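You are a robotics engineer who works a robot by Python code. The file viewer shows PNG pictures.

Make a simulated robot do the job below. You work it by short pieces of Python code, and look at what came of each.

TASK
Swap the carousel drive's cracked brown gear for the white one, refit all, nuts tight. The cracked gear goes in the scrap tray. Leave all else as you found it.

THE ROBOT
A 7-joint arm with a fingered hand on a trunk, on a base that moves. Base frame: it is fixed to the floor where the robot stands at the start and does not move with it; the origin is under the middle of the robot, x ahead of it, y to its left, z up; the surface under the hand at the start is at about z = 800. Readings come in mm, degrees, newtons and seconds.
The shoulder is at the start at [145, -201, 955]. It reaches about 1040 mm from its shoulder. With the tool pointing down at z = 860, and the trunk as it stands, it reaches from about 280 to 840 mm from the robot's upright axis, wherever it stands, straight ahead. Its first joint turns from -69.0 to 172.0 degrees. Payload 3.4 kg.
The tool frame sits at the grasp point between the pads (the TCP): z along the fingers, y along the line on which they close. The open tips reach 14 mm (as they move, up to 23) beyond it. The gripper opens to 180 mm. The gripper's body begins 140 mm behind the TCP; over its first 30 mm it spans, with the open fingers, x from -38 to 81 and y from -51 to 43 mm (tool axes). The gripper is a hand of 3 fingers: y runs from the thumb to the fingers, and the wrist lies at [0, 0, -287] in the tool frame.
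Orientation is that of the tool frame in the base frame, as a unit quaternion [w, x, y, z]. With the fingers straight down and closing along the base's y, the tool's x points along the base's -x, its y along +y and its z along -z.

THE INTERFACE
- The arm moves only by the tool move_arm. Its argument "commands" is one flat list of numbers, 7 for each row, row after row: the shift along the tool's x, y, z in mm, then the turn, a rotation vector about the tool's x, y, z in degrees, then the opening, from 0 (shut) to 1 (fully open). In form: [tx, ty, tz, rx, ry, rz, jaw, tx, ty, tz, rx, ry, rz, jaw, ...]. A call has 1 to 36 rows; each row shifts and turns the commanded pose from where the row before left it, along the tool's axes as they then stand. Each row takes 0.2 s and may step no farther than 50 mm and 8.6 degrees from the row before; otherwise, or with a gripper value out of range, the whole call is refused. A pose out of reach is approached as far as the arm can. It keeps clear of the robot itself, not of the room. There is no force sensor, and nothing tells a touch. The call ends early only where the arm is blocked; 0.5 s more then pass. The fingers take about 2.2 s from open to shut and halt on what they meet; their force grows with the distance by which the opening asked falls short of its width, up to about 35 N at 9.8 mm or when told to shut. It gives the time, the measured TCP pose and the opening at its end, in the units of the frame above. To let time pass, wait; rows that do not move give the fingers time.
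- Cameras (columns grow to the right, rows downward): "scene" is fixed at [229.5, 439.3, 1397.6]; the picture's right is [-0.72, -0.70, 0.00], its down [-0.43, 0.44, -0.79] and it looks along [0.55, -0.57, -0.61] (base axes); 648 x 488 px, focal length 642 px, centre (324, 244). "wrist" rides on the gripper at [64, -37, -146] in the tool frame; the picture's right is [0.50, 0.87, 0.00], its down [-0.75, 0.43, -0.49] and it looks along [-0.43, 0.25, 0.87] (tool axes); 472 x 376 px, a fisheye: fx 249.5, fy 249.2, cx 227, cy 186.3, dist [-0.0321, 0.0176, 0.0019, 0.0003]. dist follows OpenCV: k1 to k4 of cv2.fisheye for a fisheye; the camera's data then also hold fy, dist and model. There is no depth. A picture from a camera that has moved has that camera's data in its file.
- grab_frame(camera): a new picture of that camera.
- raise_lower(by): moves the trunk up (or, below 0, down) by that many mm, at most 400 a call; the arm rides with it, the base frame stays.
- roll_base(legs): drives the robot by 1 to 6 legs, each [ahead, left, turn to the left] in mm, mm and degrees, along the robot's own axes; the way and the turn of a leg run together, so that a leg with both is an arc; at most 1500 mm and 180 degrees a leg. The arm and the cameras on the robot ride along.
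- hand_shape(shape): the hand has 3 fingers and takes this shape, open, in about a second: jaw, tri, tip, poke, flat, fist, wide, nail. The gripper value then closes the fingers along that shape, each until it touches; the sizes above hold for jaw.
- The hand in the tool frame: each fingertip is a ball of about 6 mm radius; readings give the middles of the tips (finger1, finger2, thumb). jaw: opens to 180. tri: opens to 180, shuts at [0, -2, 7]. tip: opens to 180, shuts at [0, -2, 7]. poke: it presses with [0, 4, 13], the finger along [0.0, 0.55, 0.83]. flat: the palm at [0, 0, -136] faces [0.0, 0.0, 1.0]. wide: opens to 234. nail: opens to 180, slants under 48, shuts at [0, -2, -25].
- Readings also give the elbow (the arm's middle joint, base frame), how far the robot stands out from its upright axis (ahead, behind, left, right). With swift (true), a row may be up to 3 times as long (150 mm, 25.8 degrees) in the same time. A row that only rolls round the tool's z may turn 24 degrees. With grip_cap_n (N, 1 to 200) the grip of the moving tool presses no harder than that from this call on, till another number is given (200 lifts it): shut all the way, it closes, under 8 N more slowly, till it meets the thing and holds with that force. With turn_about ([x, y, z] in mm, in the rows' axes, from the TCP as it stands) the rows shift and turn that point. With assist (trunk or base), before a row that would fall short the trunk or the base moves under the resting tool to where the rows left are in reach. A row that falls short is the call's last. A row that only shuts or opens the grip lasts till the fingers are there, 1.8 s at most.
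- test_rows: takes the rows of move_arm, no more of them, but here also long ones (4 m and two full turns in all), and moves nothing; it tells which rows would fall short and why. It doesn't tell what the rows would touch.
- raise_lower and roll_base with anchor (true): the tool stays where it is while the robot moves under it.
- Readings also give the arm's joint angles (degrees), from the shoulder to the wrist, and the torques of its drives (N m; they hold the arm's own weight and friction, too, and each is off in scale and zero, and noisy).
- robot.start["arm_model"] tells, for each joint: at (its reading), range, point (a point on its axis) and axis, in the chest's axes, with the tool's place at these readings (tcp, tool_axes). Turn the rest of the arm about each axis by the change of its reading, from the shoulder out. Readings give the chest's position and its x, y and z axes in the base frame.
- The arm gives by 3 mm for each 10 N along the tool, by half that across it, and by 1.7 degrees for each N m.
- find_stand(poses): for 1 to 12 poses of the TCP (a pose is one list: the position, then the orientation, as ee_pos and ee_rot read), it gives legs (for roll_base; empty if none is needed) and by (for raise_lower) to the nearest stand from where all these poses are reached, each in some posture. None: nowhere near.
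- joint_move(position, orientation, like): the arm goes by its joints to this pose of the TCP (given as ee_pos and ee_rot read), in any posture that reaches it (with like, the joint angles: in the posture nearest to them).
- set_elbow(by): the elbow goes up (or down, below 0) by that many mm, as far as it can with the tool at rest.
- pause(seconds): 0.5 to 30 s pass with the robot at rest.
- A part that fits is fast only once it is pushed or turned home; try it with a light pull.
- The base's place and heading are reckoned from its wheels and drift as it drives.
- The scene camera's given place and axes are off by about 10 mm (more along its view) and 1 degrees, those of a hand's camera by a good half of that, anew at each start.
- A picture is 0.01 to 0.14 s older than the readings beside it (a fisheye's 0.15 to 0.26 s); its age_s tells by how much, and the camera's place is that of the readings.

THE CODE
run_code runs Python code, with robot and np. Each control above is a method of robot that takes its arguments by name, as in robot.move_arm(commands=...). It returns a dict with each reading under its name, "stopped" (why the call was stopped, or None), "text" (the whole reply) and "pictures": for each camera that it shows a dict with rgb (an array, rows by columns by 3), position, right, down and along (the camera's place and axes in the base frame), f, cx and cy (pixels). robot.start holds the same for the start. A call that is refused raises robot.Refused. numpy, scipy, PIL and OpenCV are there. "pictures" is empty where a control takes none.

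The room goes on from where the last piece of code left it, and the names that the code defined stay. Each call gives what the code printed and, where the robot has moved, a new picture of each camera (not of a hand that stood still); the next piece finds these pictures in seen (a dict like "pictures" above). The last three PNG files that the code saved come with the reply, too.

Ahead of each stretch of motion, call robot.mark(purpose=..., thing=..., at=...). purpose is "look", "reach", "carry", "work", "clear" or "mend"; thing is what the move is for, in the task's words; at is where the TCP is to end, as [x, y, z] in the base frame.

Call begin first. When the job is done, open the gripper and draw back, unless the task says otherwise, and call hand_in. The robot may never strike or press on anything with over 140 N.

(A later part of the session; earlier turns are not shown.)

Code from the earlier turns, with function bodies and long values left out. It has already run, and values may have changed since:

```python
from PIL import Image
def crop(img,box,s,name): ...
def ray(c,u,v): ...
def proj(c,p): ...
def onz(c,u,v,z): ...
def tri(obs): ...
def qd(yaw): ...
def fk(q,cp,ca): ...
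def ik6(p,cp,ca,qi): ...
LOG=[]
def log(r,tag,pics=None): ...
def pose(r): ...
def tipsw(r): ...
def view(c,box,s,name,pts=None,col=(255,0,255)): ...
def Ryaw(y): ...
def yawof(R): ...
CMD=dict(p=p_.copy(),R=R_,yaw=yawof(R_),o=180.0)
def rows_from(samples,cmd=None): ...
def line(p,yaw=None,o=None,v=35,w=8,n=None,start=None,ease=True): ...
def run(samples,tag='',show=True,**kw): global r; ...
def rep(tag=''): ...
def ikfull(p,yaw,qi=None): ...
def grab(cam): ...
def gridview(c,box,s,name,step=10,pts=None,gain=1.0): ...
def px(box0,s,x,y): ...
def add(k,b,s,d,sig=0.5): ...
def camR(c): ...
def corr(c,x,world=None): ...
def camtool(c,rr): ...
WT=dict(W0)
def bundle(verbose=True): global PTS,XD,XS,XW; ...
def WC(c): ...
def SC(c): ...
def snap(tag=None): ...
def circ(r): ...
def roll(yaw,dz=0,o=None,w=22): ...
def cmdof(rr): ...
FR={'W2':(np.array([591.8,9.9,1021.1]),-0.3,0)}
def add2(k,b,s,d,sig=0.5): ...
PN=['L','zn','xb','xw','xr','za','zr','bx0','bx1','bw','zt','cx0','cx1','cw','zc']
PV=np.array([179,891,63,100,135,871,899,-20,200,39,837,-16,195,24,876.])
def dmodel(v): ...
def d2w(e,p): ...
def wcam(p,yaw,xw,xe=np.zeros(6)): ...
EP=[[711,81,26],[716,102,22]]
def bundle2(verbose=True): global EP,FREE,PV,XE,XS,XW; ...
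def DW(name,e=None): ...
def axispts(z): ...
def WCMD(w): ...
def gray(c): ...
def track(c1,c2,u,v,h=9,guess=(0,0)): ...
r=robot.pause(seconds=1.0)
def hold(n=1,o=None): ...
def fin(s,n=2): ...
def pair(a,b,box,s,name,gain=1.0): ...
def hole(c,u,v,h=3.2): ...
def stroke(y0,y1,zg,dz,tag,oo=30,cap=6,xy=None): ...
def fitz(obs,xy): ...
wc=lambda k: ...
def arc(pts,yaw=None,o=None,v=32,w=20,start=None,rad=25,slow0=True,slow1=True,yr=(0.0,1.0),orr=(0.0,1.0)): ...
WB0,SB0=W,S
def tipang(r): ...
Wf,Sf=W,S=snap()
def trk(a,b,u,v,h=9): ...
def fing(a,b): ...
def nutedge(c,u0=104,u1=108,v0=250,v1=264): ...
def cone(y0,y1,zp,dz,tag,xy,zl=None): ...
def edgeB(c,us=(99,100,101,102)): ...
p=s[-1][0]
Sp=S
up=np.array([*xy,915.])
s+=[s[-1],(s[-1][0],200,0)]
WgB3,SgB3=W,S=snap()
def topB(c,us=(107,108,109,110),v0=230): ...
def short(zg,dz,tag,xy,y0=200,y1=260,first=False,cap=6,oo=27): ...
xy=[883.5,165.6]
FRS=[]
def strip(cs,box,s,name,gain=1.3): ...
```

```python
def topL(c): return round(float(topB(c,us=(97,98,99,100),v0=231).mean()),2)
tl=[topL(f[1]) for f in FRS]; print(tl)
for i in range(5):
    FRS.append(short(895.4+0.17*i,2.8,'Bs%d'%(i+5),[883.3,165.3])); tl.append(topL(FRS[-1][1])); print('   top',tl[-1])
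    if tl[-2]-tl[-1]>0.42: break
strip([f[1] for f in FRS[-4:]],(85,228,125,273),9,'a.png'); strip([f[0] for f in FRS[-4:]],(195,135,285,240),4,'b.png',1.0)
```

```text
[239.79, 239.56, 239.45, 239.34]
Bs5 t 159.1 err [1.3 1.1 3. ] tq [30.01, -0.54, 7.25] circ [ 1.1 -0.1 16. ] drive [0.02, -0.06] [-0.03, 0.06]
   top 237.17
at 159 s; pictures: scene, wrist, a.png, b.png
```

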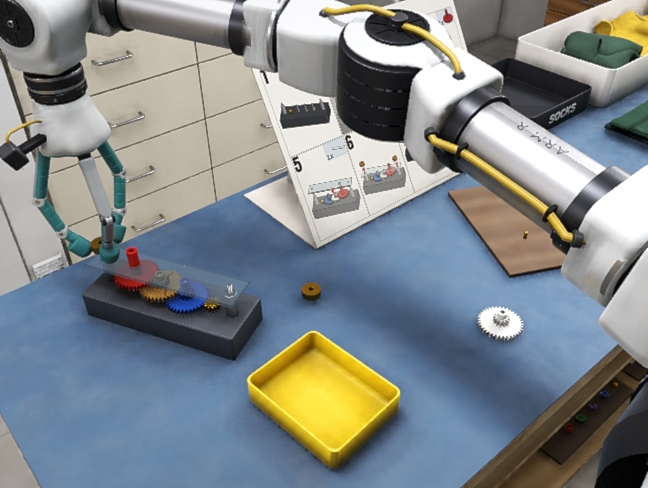

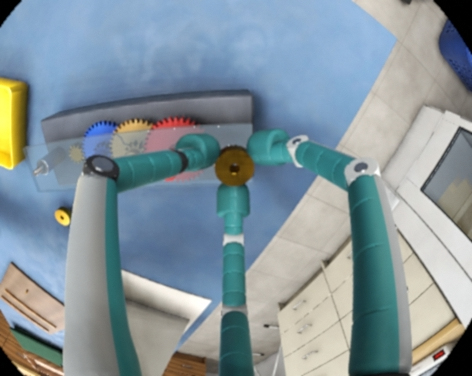

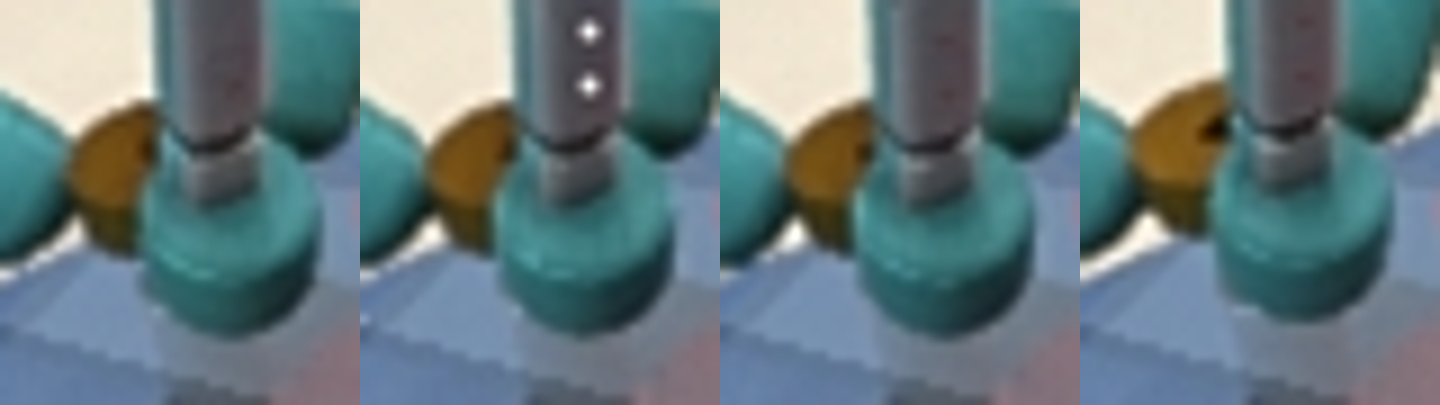

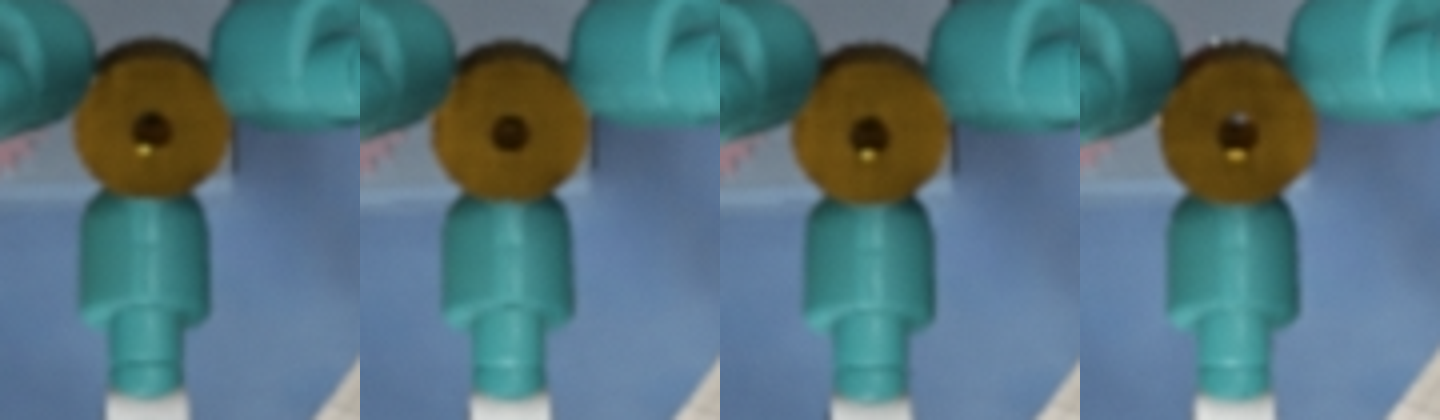

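```python
PBk=np.array([632,-28,814.5])
robot.mark(purpose="carry",thing="far nut",at=PBk.tolist())
p0=CMD['p'].copy()
s=line(p0+[0,0,16],n=3,ease=False)
s+=arc([p0+[0,0,45],[PBk[0]+15,PBk[1]+10,925],PBk+[0,0,25],PBk+[0,0,4]],150,start=s[-1],v=34,w=8.4,rad=35)
run(fin(s,2),'parkB'); print(circ(r))
W,S=snap()
gridview(WCMD(W),(160,110,310,260),6,'a.png')
u,v=proj(SC(S),PBk).astype(int); gridview(SC(S),(u-60,v-55,u+50,v+45),9,'b.png',pts=np.array([[PBk[0],PBk[1],z] for z in (796,810.6,815)]),gain=1.3)
```

```text
parkB t=164.2 pos=[630.  -25.9 821.9] err=[-2.   2.1  3.4] yaw=150.0/150.0 tilt=[-0.11, 0.03] open=21.4 j=[116.8, 63.2, -106.0, 108.1, -84.3, 86.1, -16.7]
   tq=[17.84, -3.13, 10.24, -1.09, 1.02, -0.06, 0.01] tips=[[15.4, 7.9, 7.2], [-14.2, 7.3, 6.4], [0.3, -16.1, 7.5]]
(array([ 0.7,  0.4, 16.5]), array([ 0.5, -0.7,  0. ]))
at 164 s; pictures: scene, wrist, a.png, b.png
```

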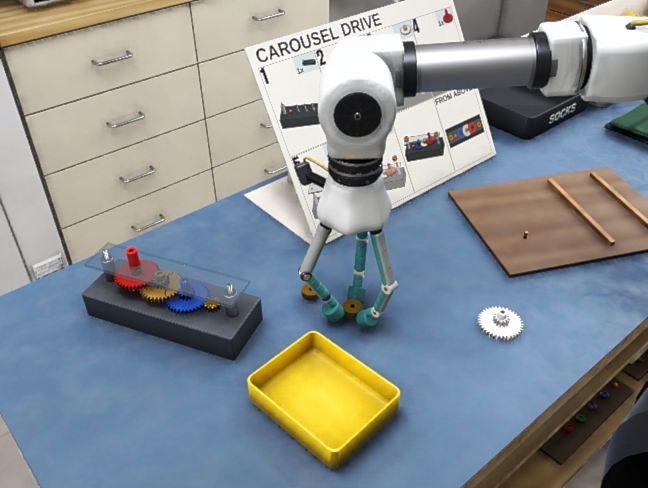

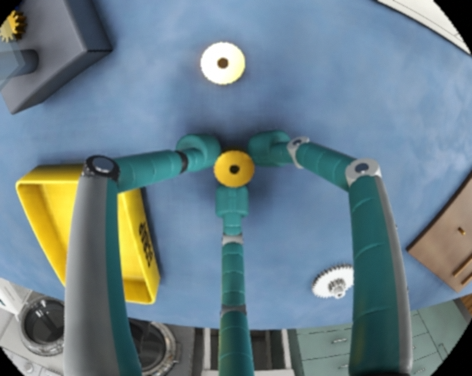

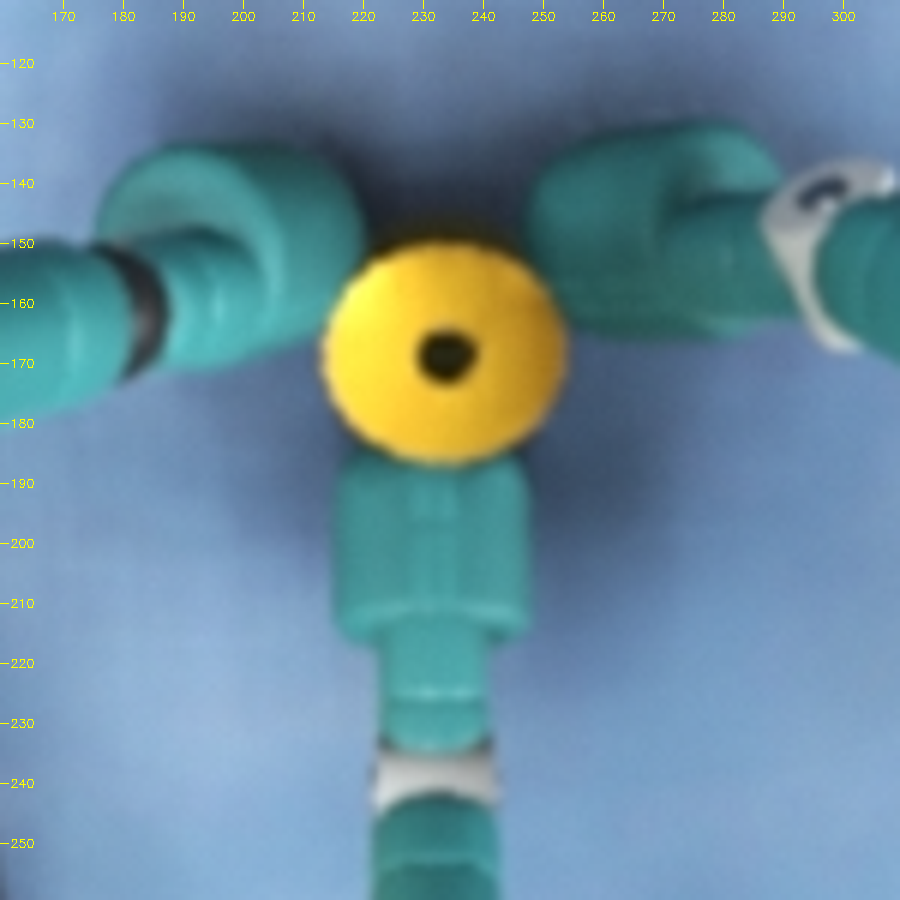

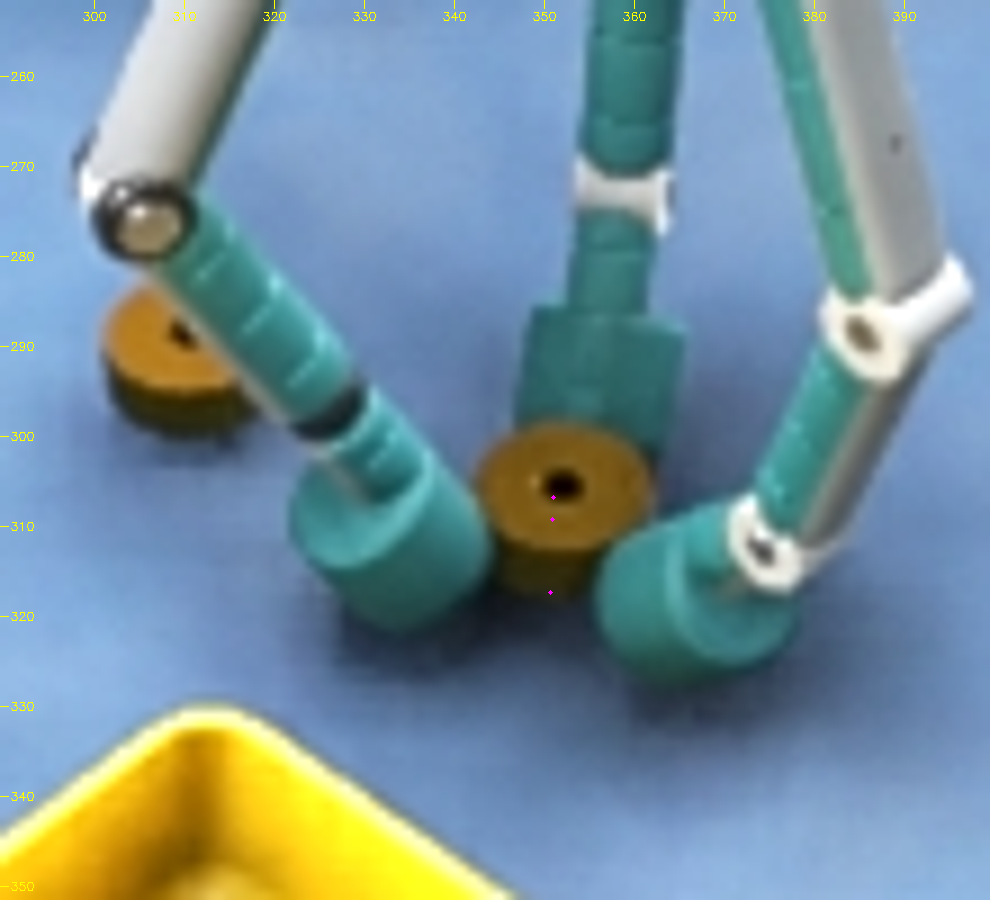

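```python
Sp=S; h0=hole(S,352,305.4)
run(fin(line([632,-28,812.0],n=2),2),'setB'); W,S=snap(); h1=hole(S,352,308.5); print(h0,h1,circ(r),fing(LOG[-2]['W'],W))
gridview(SC(S),(u-60,v-55,u+50,v+45),9,'b.png',pts=np.array([[PBk[0],PBk[1],z] for z in (796,810.6,815)]),gain=1.3)
```

```text
setB t=165.1 pos=[633.3 -27.3 815.9] err=[1.3 0.7 3.9] yaw=150.1/150.0 tilt=[-0.11, 0.03] open=21.4 j=[116.1, 63.1, -106.2, 107.9, -84.7, 85.5, -16.8]
   tq=[17.92, -2.9, 9.9, -1.08, 0.84, -0.06, -0.04] tips=[[15.4, 7.9, 7.2], [-14.2, 7.3, 6.4], [0.3, -16.1, 7.5]]
[352.1 305.5] [351.  308.7] (array([ 0.7,  0.4, 16.5]), array([ 0.5, -0.7,  0. ])) [[-18.08, 50.57], [0.49, 0.15], [3.33, 2.26]]
at 165 s; pictures: scene, wrist, b.png
```

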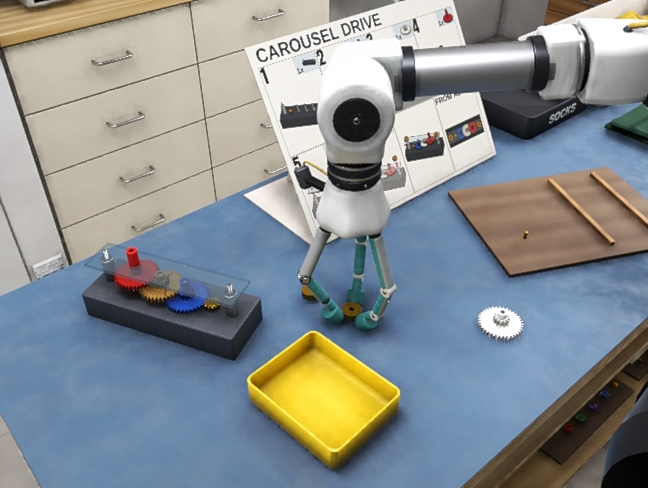

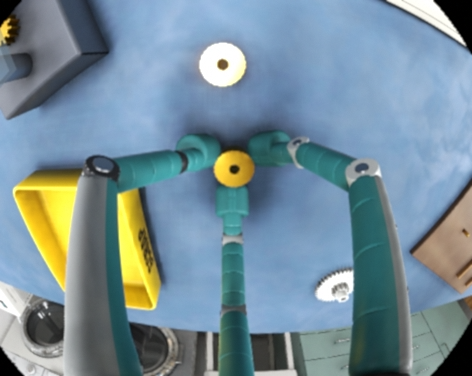

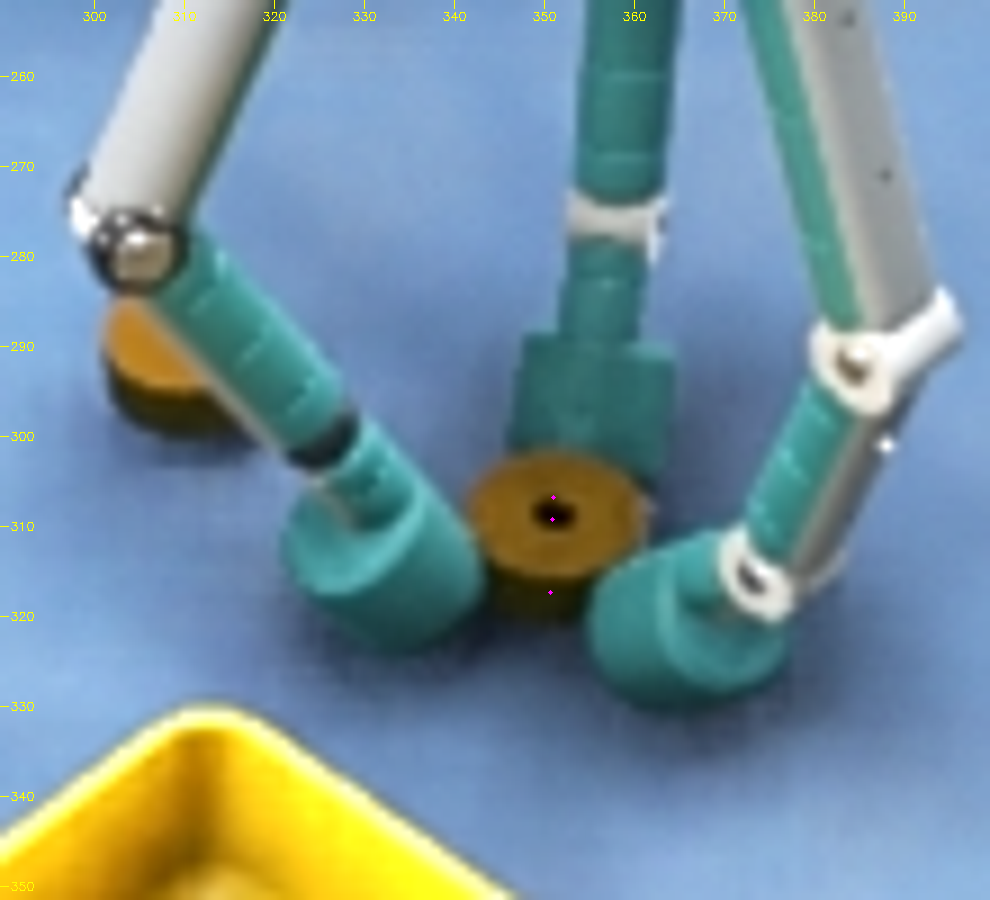

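```python
def est(L):
    """two independent estimates of the TCP: from the reading and from the camera's given place"""
    p,R=pose(L['r']); out=[p]
    w=L.get('W') or L['pics'].get('wrist')
    if w is not None: out.append(np.array(w['position'])-Ryaw(L['cmd']['yaw']).apply(WT['position']))
    return np.array(out)
for L in LOG:
    if 'cmd' in L: e=est(L)-L['cmd']['p']; print(L['tag'],L['r']['t'],e[0],e[-1],L['r']['chest position'])
```

```text
aboveA 7.9 [ 0.3  0.1 -1.1] [ 0.3  0.1 -1.1] [185.5, 238.3, 1091.2]
atA 9.3 [-0.3  1.4  0.7] [-1.4  0.7 -1.6] [185.5, 238.2, 1091.2]
gripA 11.0 [-0.4  1.5  0. ] [-2.   1.5 -1.5] [185.4, 238.1, 1091.2]
gripA2 13.5 [-1.6  2.1 -0.7] [-1.7 -0.1 -1.8] [185.2, 238.3, 1091.2]
turnA 14.9 [-1.2 -0.6 -2.4] [-2.4 -1.  -2.6] [185.9, 237.1, 1089.9]
turnA 18.2 [-2.1  0.1 -0.7] [-0.6 -0.5 -1.1] [184.3, 238.6, 1093.2]
mendA 23.1 [-1.6  1.7  1.2] [-0.8  1.3  0.2] [186.2, 238.3, 1089.0]
pause 24.1 [-1.7  1.7  1.1] [-0.9  1.3  0.1] [186.2, 238.3, 1089.0]
gripA 25.4 [-1.7  1.4  0.8] [-1.9  0.8  0.7] [186.2, 238.2, 1089.0]
turnA 27.2 [-0.1 -0.9 -0.8] [ 0.2  0.2 -2.5] [185.7, 236.3, 1091.2]
turnA 30.2 [-1.4  1.8 -0.7] [-1.6  1.5 -0.6] [185.8, 237.9, 1091.3]
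A2 38.3 [-0.9  2.3  0.9] [-0.8  1.3 -0.6] [184.2, 239.0, 1093.0]
A3 46.6 [-0.7  0.8 -0.4] [-1.3  0.3 -0.1] [184.7, 238.9, 1093.1]
A4 54.9 [-0.9  0.5 -1.6] [-0.2 -0.7 -2.4] [186.0, 238.4, 1091.2]
A5 63.4 [-0.2  1.1  0.5] [-1.3  1.2  0.2] [184.7, 237.3, 1092.0]
parkA 68.0 [-2.3  1.2  1.3] [-1.6  1.4 -0.9] [186.1, 236.9, 1089.0]
setA 68.8 [-1.9  2.2  1.4] [-0.8  1.9 -0.4] [186.1, 237.0, 1089.0]
relA 70.3 [-1.6  1.4 -1.2] [-1.1  2.  -1.2] [186.1, 237.0, 1089.0]
aboveB 76.0 [-0.2  1.2  0.7] [-1.   0.9  2.1] [185.5, 239.8, 1092.6]
gripB 78.5 [-1.  -0.7  0.5] [-1.3 -1.  -0.8] [186.4, 239.5, 1090.9]
B0 80.1 [-0.9 -0.6 -0.3] [-1.1 -0.  -0.8] [185.7, 238.1, 1090.6]
Bcone0 83.7 [0.9 0.9 0.2] [ 0.4  1.  -0.6] [185.8, 239.0, 1089.8]
Bcone1 84.5 [0.1 2.3 3. ] [0.5 2.2 2.6] [185.4, 238.9, 1089.8]
B1 88.7 [-0.8  1.   2.7] [-1.3  1.3  3.2] [185.1, 239.8, 1090.2]
B2 95.9 [-0.4  1.6  2.1] [-1.1  2.3  0.6] [185.7, 238.9, 1091.9]
B3 102.9 [-0.1  2.6  1.2] [0.  0.4 1.4] [186.5, 238.5, 1089.8]
Blook 106.8 [-0.8  1.7  1. ] [-0.5  1.6  1.6] [185.9, 239.3, 1090.7]
B4 112.5 [-1.   2.   5.1] [-1.3  1.   5.4] [184.2, 239.0, 1091.0]
gripB2 116.4 [-1.7  2.6  1.2] [-0.7  2.8  0.3] [186.6, 238.7, 1091.5]
B5 119.2 [-1.2  0.1  0.5] [-1.2  0.1  0.5] [186.3, 239.8, 1089.1]
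B6 126.2 [-1.5  0.8  5.1] [-1.4  3.1  6.4] [184.8, 238.9, 1093.2]
B7 133.4 [-1.3  1.5  5.1] [-1.4  1.5  4.8] [185.0, 238.8, 1090.7]
B8 140.1 [-0.4  0.6  4.8] [-0.4  0.6  4.8] [184.6, 239.4, 1092.4]
gripB3 143.3 [0.3 2.6 1.2] [-2.2  2.6  1.4] [186.3, 240.7, 1092.4]
Bs1 145.0 [-1.2  2.8  1.4] [-1.3  2.6  0.5] [186.3, 240.2, 1092.4]
Bs2 148.5 [-0.7  2.5  0.1] [-0.7  2.   0.1] [186.0, 239.5, 1089.6]
Bs3 152.2 [0.3 2.3 1.7] [-0.1  0.9 -0.3] [186.3, 239.9, 1089.6]
Bs4 155.4 [0.3 2.3 1.3] [ 0.1  1.2 -1.3] [186.2, 240.2, 1090.9]
Bs5 159.1 [1.3 1.1 3. ] [-0.4  2.2  2. ] [186.2, 240.1, 1091.5]
parkB 164.2 [-2.   2.1  3.4] [-0.7  2.4  1.6] [183.8, 237.5, 1092.9]
setB 165.1 [1.3 0.7 3.9] [-0.2  1.9  3.1] [183.9, 237.6, 1092.9]
at 165 s; pictures: none, as the robot has not moved
```

```python
def rows_from(samples,cmd=None):
    c=dict(cmd or CMD); rows=[]
    for s in samples:
        p,y,o=s[:3]
        d=np.round(c['R'].inv().apply(np.array(p,float)-c['p']),1); dy=round(y-c['yaw'],1)
        rows.append([*d,0.0,0.0,-dy,float(np.clip(o/180,0,1))])
        c=dict(p=c['p']+c['R'].apply(d),R=Ryaw(c['yaw']+dy),yaw=c['yaw']+dy,o=o)
    return rows,c
CMD['p']=CMD['p']+[0.6,0.8,2.5]
robot.mark(purpose="clear",thing="far nut",at=[632.6,-27.2,850])
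p=CMD['p']+[0,0,-1.0]
run([(p,150,0),(p,150,32)],'relB',show=False)
W,S=snap(); print('nut after release',hole(S,351,309).round(2).tolist()); WrelB=W; PBk=CMD['p'].copy()
e=EP[-1]; YC=e[2]
GC=DW([90.5,12.2,884.0])
robot.mark(purpose="reach",thing="clear cover",at=[GC[0],GC[1],925])
s=arc([[p[0],p[1],935],[GC[0],GC[1],950],[GC[0],GC[1],922]],YC,90,v=32,w=8.4,rad=50,yr=(0.05,0.95),orr=(0.2,0.9))
run(fin(s,2),'aboveC')
W,S=snap(); WaC=W
M=dmodel(PV); 
gridview(WCMD(W),(130,0,350,300),4,'a.png',pts=np.array([DW(k) for k in M]),step=20)
gridview(SC(S),(70,170,290,370),5,'b.png',pts=np.array([DW(k) for k in M]),gain=1.3)
```

```text
nut after release [350.9, 309.11]
aboveC t=171.2 pos=[794.8 145.3 922.2] err=[-1.3  0.8  0.2] yaw=22.0/21.8 tilt=[0.02, -0.11] open=89.6 j=[122.8, 26.3, -108.2, 69.1, -69.6, 89.3, 107.4]
   tq=[27.52, -0.5, 9.21, -2.77, 0.82, -0.04, 0.03] tips=[[43.8, 24.5, 8.6], [-44.3, 25.7, 7.2], [0.3, -51.9, 6.9]]
at 171 s; pictures: scene, wrist, a.png, b.png
```

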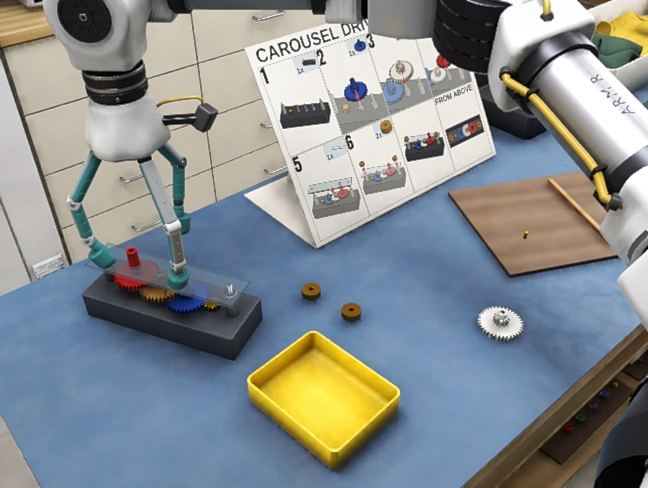

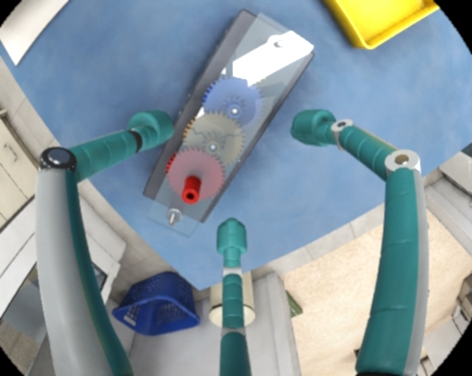

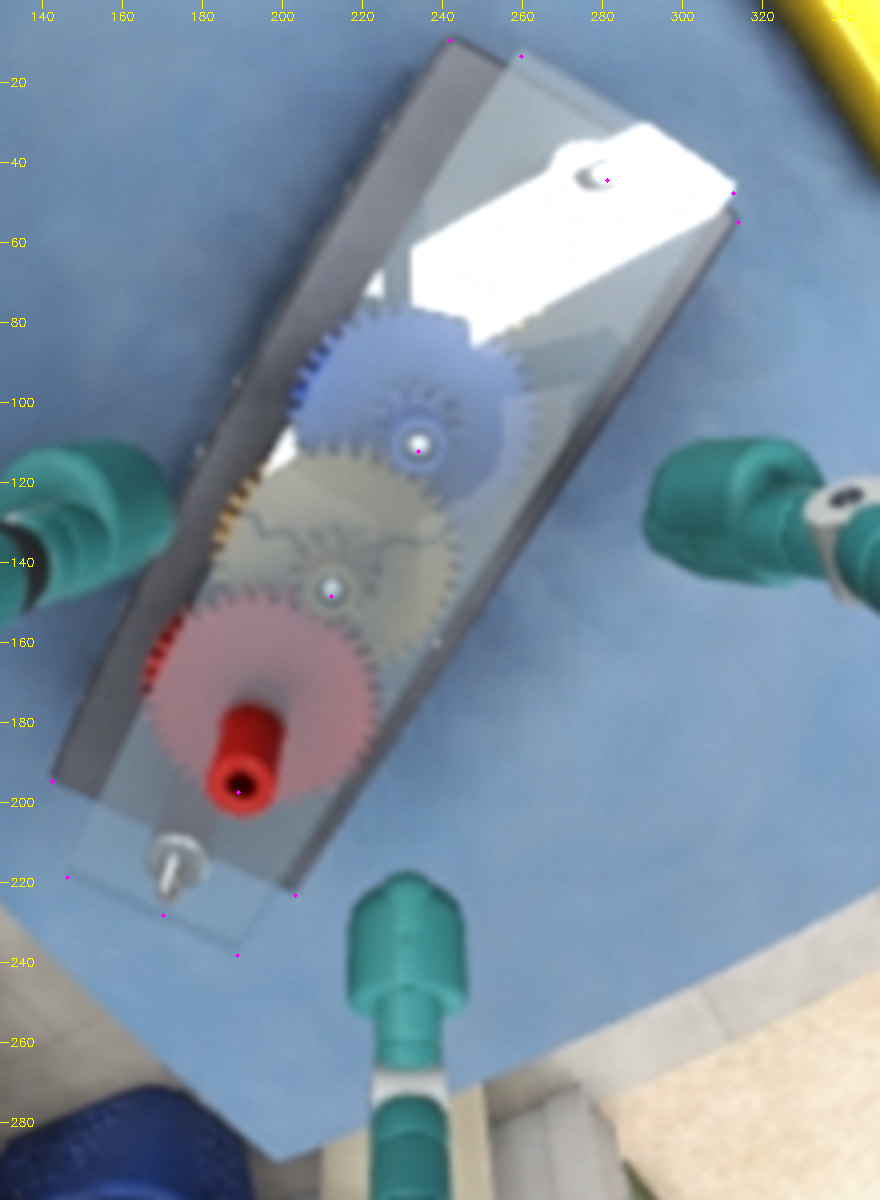

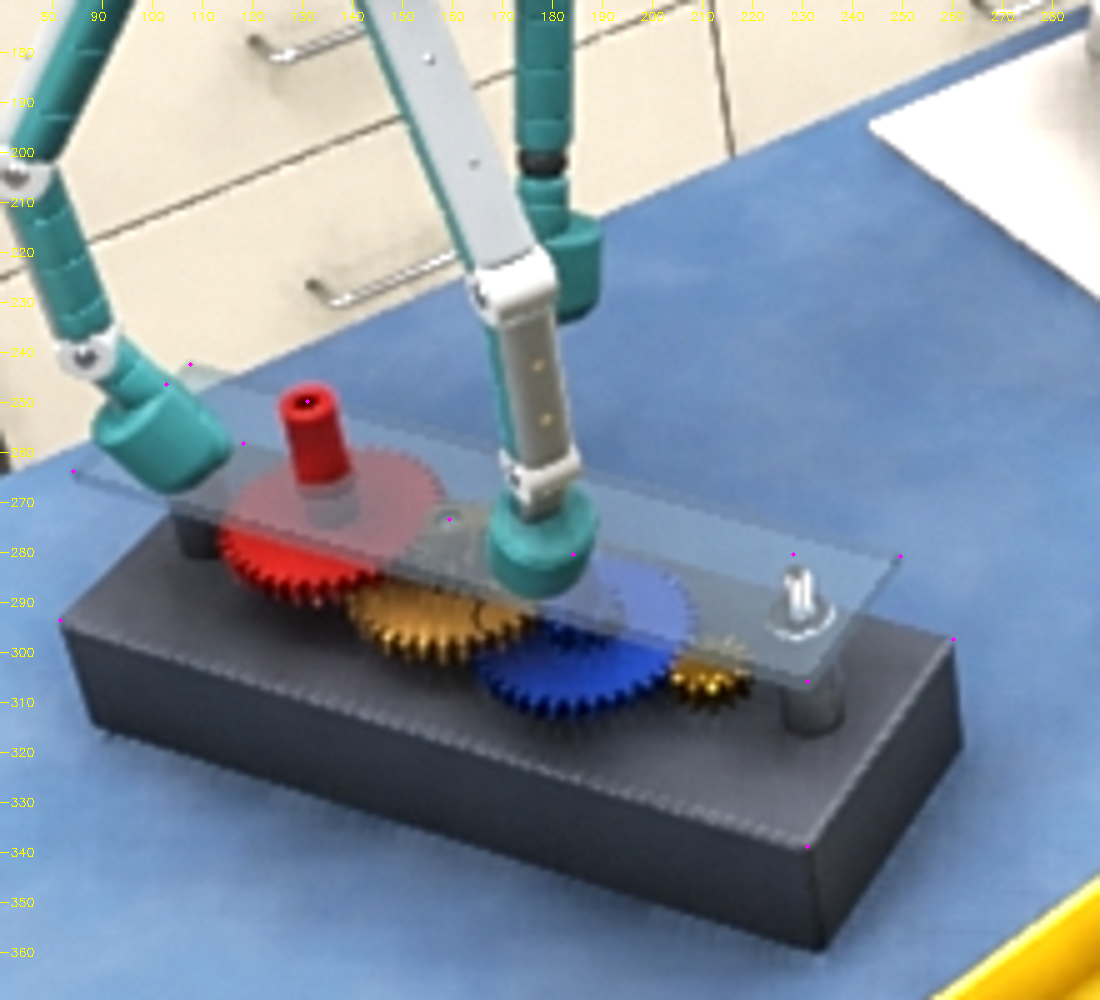

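```python
gridview(W,(135,170,215,245),12,'a.png',gain=1.15)
gridview(W,(230,0,325,75),10,'b.png')
gridview(W,(185,85,265,165),12,'c.png',gain=1.15)
```

```text
at 171 s; pictures: a.png, b.png, c.png
```

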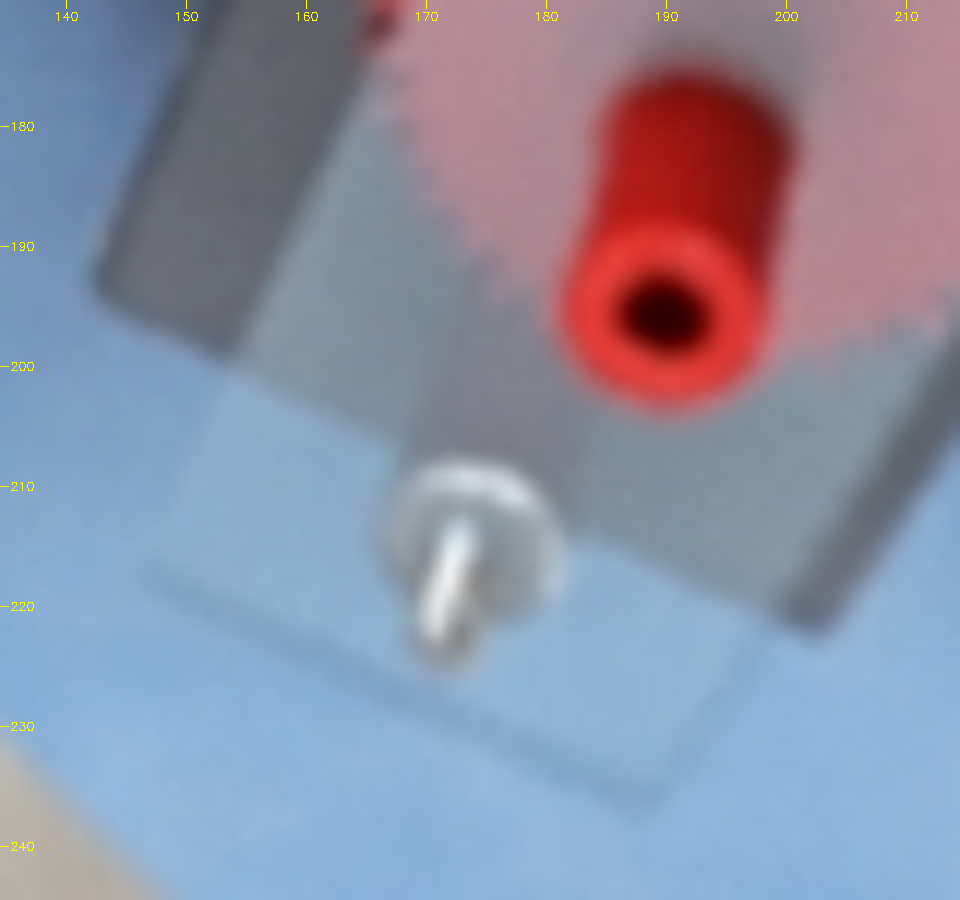

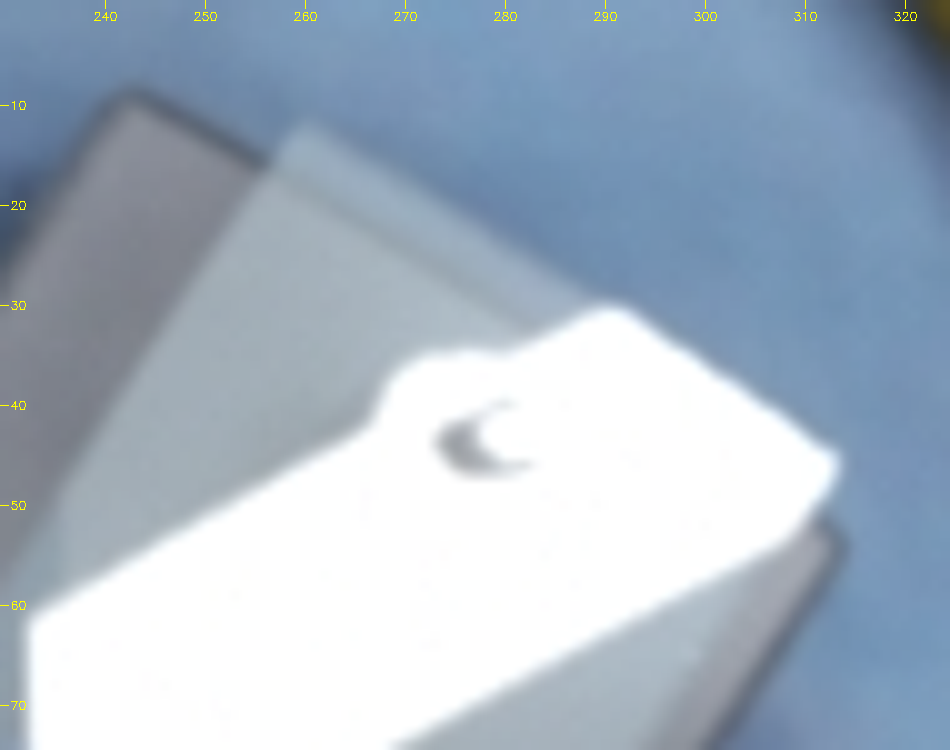

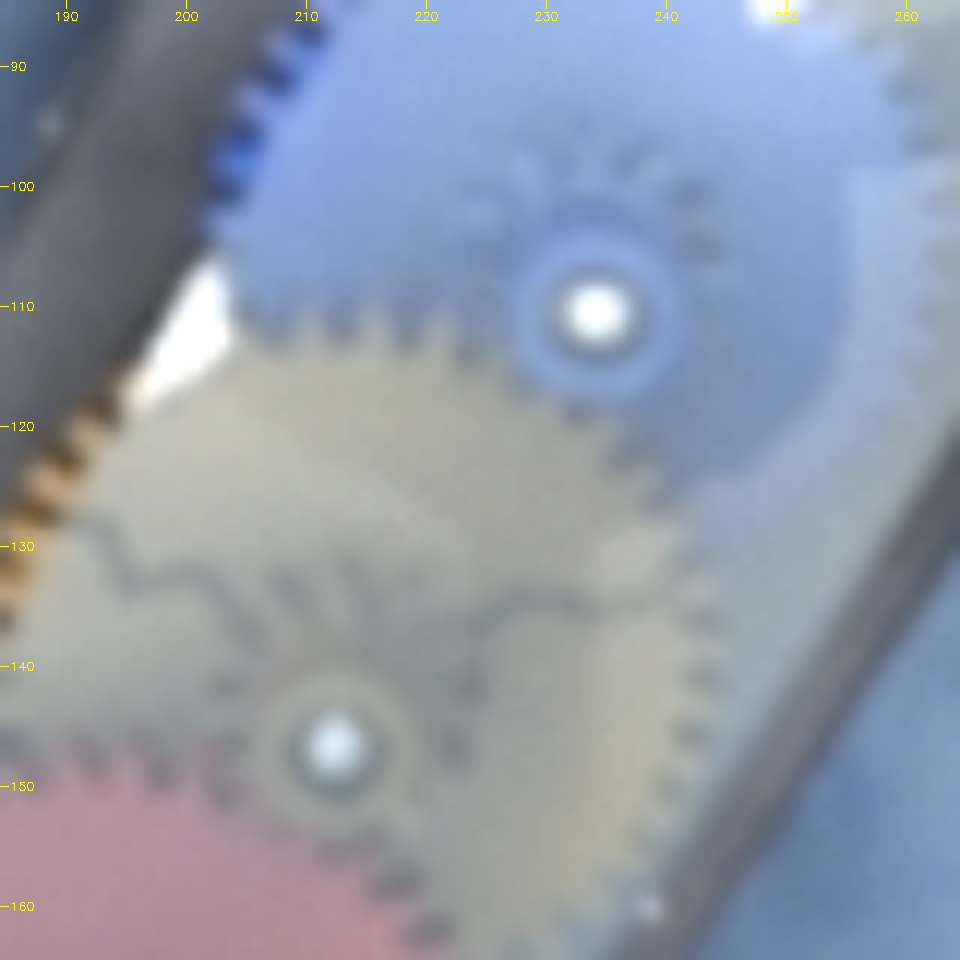

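```python
PN=PN+['zs','zp']; PV=np.r_[PV,885.5,872.3]
_dm=dmodel
def dmodel(v):
    m=_dm(v); d=dict(zip(PN,v))
    m.update(sA=np.array([0,0,d['zs']]),sB=np.array([d['L'],0,d['zs']]),pA=np.array([0,0,d['zp']]),pB=np.array([d['L'],0,d['zp']])); return m
BIAS=np.array([-1.1,0.7,-0.9])
def addframe(key,L,ep=None):
    e=est(L).mean(0)-BIAS; FR[key]=(e,L['cmd']['yaw'],len(EP)-1 if ep is None else ep)
def last(tag): return [L for L in LOG if L['tag']==tag][-1]
addframe('WC',last('aboveC')); addframe('WB',last('aboveB')); addframe('WP',last('parkA')); addframe('WB2',last('gripB2'))
add2('WC',(135,170),12,dict(red=(664,314),pB=(474,548),sB=(443,640)),0.4)
add2('WC',(135,170),12,dict(cfm=(140,580),cfp=(645,812),bfm=(88,288),bfp=(820,645)),0.8)
add2('WC',(230,0),10,dict(sA=(508,435)),0.5)
add2('WC',(230,0),10,dict(cnm=(303,118),cnp=(840,462),bnm=(131,86),bnp=(850,541)),0.8)
add2('WC',(185,85),12,dict(blue=(596,314),brown=(334,746)),0.3)
add2('WB',(140,50),5,dict(nutB=(457,531),red=(290,286),brown=(184,60)),0.35)
add2('WP',(0,120),10,dict(sA=(168,728),pA=(308,600)),0.6)
add2('WP',(0,120),10,dict(cnm=(622,718),cnp=(226,960)),0.8)
add2('WB2',(150,100),5,dict(red=(277,613),brown=(202,658),blue=(135,777)),0.4)
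add2('WB2',(150,100),5,dict(cfp=(323,133)),0.8)
add2('S1',(200,265),15,dict(sA=(438,292),pA=(447,420)),0.5)
bundle2()
```

```text
XW [-3.02, 3.06, 1.9, 0.4, -0.03, 0.03] [0.46, 0.65, 0.96, 0.16, 0.14, 0.14]
XS [1.23, 0.8, 6.44, 0.01, -0.05, 0.45]
{'L': (180.6, 0.6), 'zn': (890.4, 0.9), 'xb': (64.1, 0.3), 'xw': (100.1, 0.4), 'xr': (136.2, 0.5), 'za': (870.2, 0.9), 'zr': (898.0, 0.9), 'bx0': (-19.1, 0.4), 'bx1': (199.4, 1.0), 'bw': (38.9, 0.3), 'zt': (836.3, 1.1), 'cx0': (-15.1, 0.3), 'cx1': (196.0, 0.7), 'cw': (24.0, 0.2), 'zc': (875.4, 0.9), 'zs': (884.8, 1.0), 'zp': (870.9, 1.0)}
EP [[712.75, 80.17, 26.3], [717.03, 99.54, 21.97]]
{'W2': [0.4, -0.18, 0.14, 0.02, -0.03, -0.02], 'W3': [0.95, -0.17, 0.32, 0.01, -0.02, -0.04], 'W4': [0.9, 1.2, 0.44, 0.01, -0.0, 0.08], 'W5': [-0.48, 0.89, -0.22, 0.01, 0.01, 0.09], 'W6': [-0.95, 0.4, -0.33, 0.0, 0.02, 0.06], 'W7': [-0.42, -1.76, -0.87, -0.02, 0.07, -0.48], 'W8': [-0.37, -0.42, 0.2, 0.0, 0.0, 0.02], 'WC': [1.02, -0.04, -0.15, 0.0, -0.0, 0.09], 'WB': [0.08, -0.0, 0.19, 0.02, -0.01, -0.06], 'WP': [-0.6, -0.02, 0.12, 0.0, -0.01, 0.03], 'WB2': [0.02, -0.39, 0.23, -0.02, 0.03, 0.03]}
{'bc2': array([ 707.8, -353. ,  806.1]), 'peg': array([ 551.6, -330.5,  813.6]), 'sheet': array([764.4, -96.8, 802.9]), 'sheetb': array([ 957.9, -119.6,  798.5])}
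big []
at 171 s; pictures: none, as the robot has not moved
```

```python
act=FR['WC'][0]+XE['WC'][:3]; off=act-CMD['p']; print('actual-cmd',off)
YC=EP[-1][2]; GC=DW([90.5,12.2,882.6]); tgt=GC-off
robot.mark(purpose="reach",thing="clear cover",at=GC.tolist())
s=line(tgt,YC,84,n=5); run(s+[s[-1],(tgt,YC,0)]+[(tgt,YC,0)],'gripC',grip_cap_n=7); GCcmd=CMD['p'].copy()
WgC,SgC=W,S=snap()
M=dmodel(PV); 
gridview(WCMD(W),(110,0,370,300),4,'a.png',pts=np.array([DW(k) for k in M]),step=20)
gridview(SC(S),(70,200,290,370),5,'b.png',gain=1.3)
```

```text
actual-cmd [0.6 0.5 0. ]
gripC t=174.1 pos=[795.1 143.7 882. ] err=[-0.7 -0.5 -0.6] yaw=22.0/22.0 tilt=[0.02, -0.11] open=61.1 j=[120.0, 26.7, -110.2, 70.7, -70.8, 85.1, 107.9]
   tq=[27.11, -0.65, 9.07, -2.82, 0.93, 0.06, 0.01] tips=[[28.8, 18.6, 6.2], [-25.6, 17.6, 6.6], [-0.1, -40.2, 7.2]]
at 174 s; pictures: scene, wrist, a.png, b.png
```

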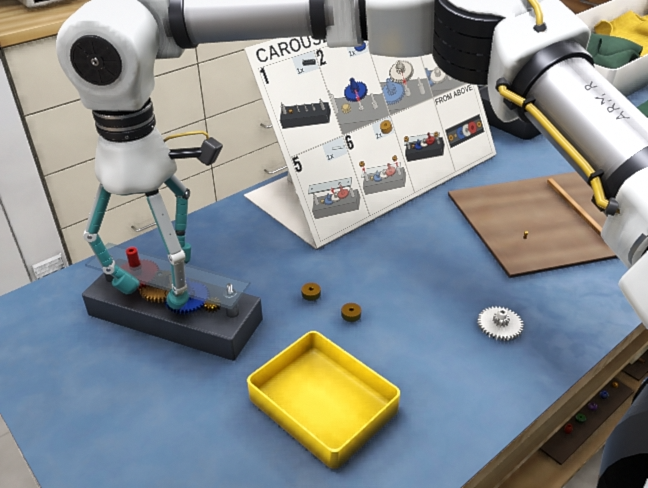

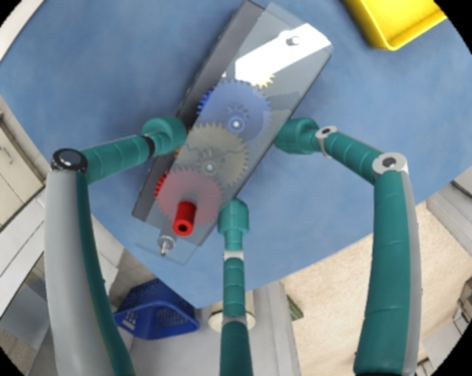

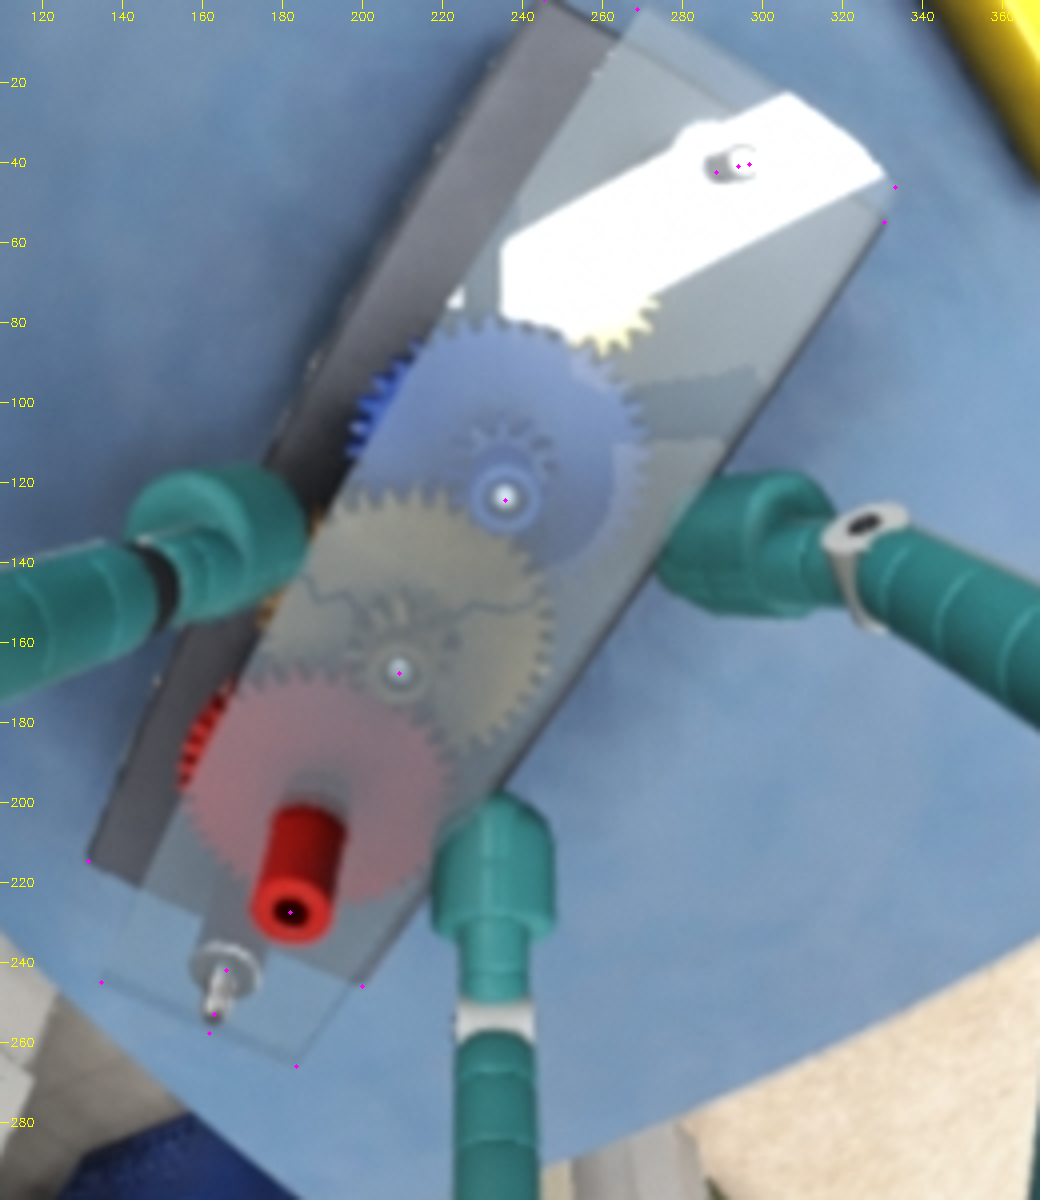

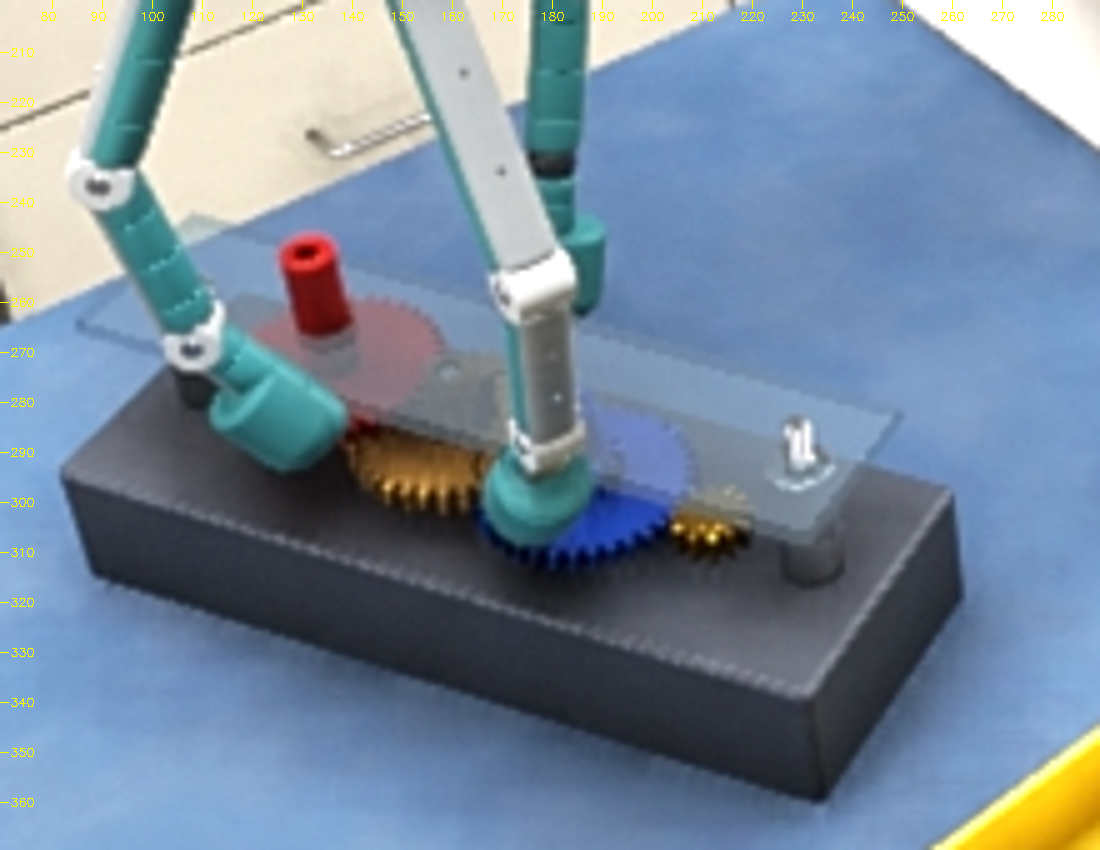

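```python
robot.mark(purpose="carry",thing="clear cover",at=(GCcmd+[0,0,8]).tolist())
run(fin(line(GCcmd+[0,0,8],n=4,ease=False),1),'liftC')
WlC,SlC=W,S=snap()
pair(WgC,W,(120,0,345,280),3,'a.png')
gridview(SC(S),(70,200,290,370),5,'b.png',gain=1.3,pts=np.array([DW(k)+[0,0,8] for k in ('cnp','cnm','cfp','cfm')]+[DW('red')]))
```

```text
liftC t=175.3 pos=[794.6 144.1 890.4] err=[-1.2 -0.1 -0.2] yaw=22.0/22.0 tilt=[0.11, 0.02] open=58.7 j=[120.5, 26.6, -109.9, 70.3, -70.4, 85.8, 107.7]
   tq=[28.17, -1.37, 9.5, -3.21, 0.99, 0.15, -0.04] tips=[[26.4, 15.9, 6.0], [-24.1, 14.7, 6.8], [-0.1, -40.2, 7.2]]
at 175 s; pictures: scene, wrist, a.png, b.png
```

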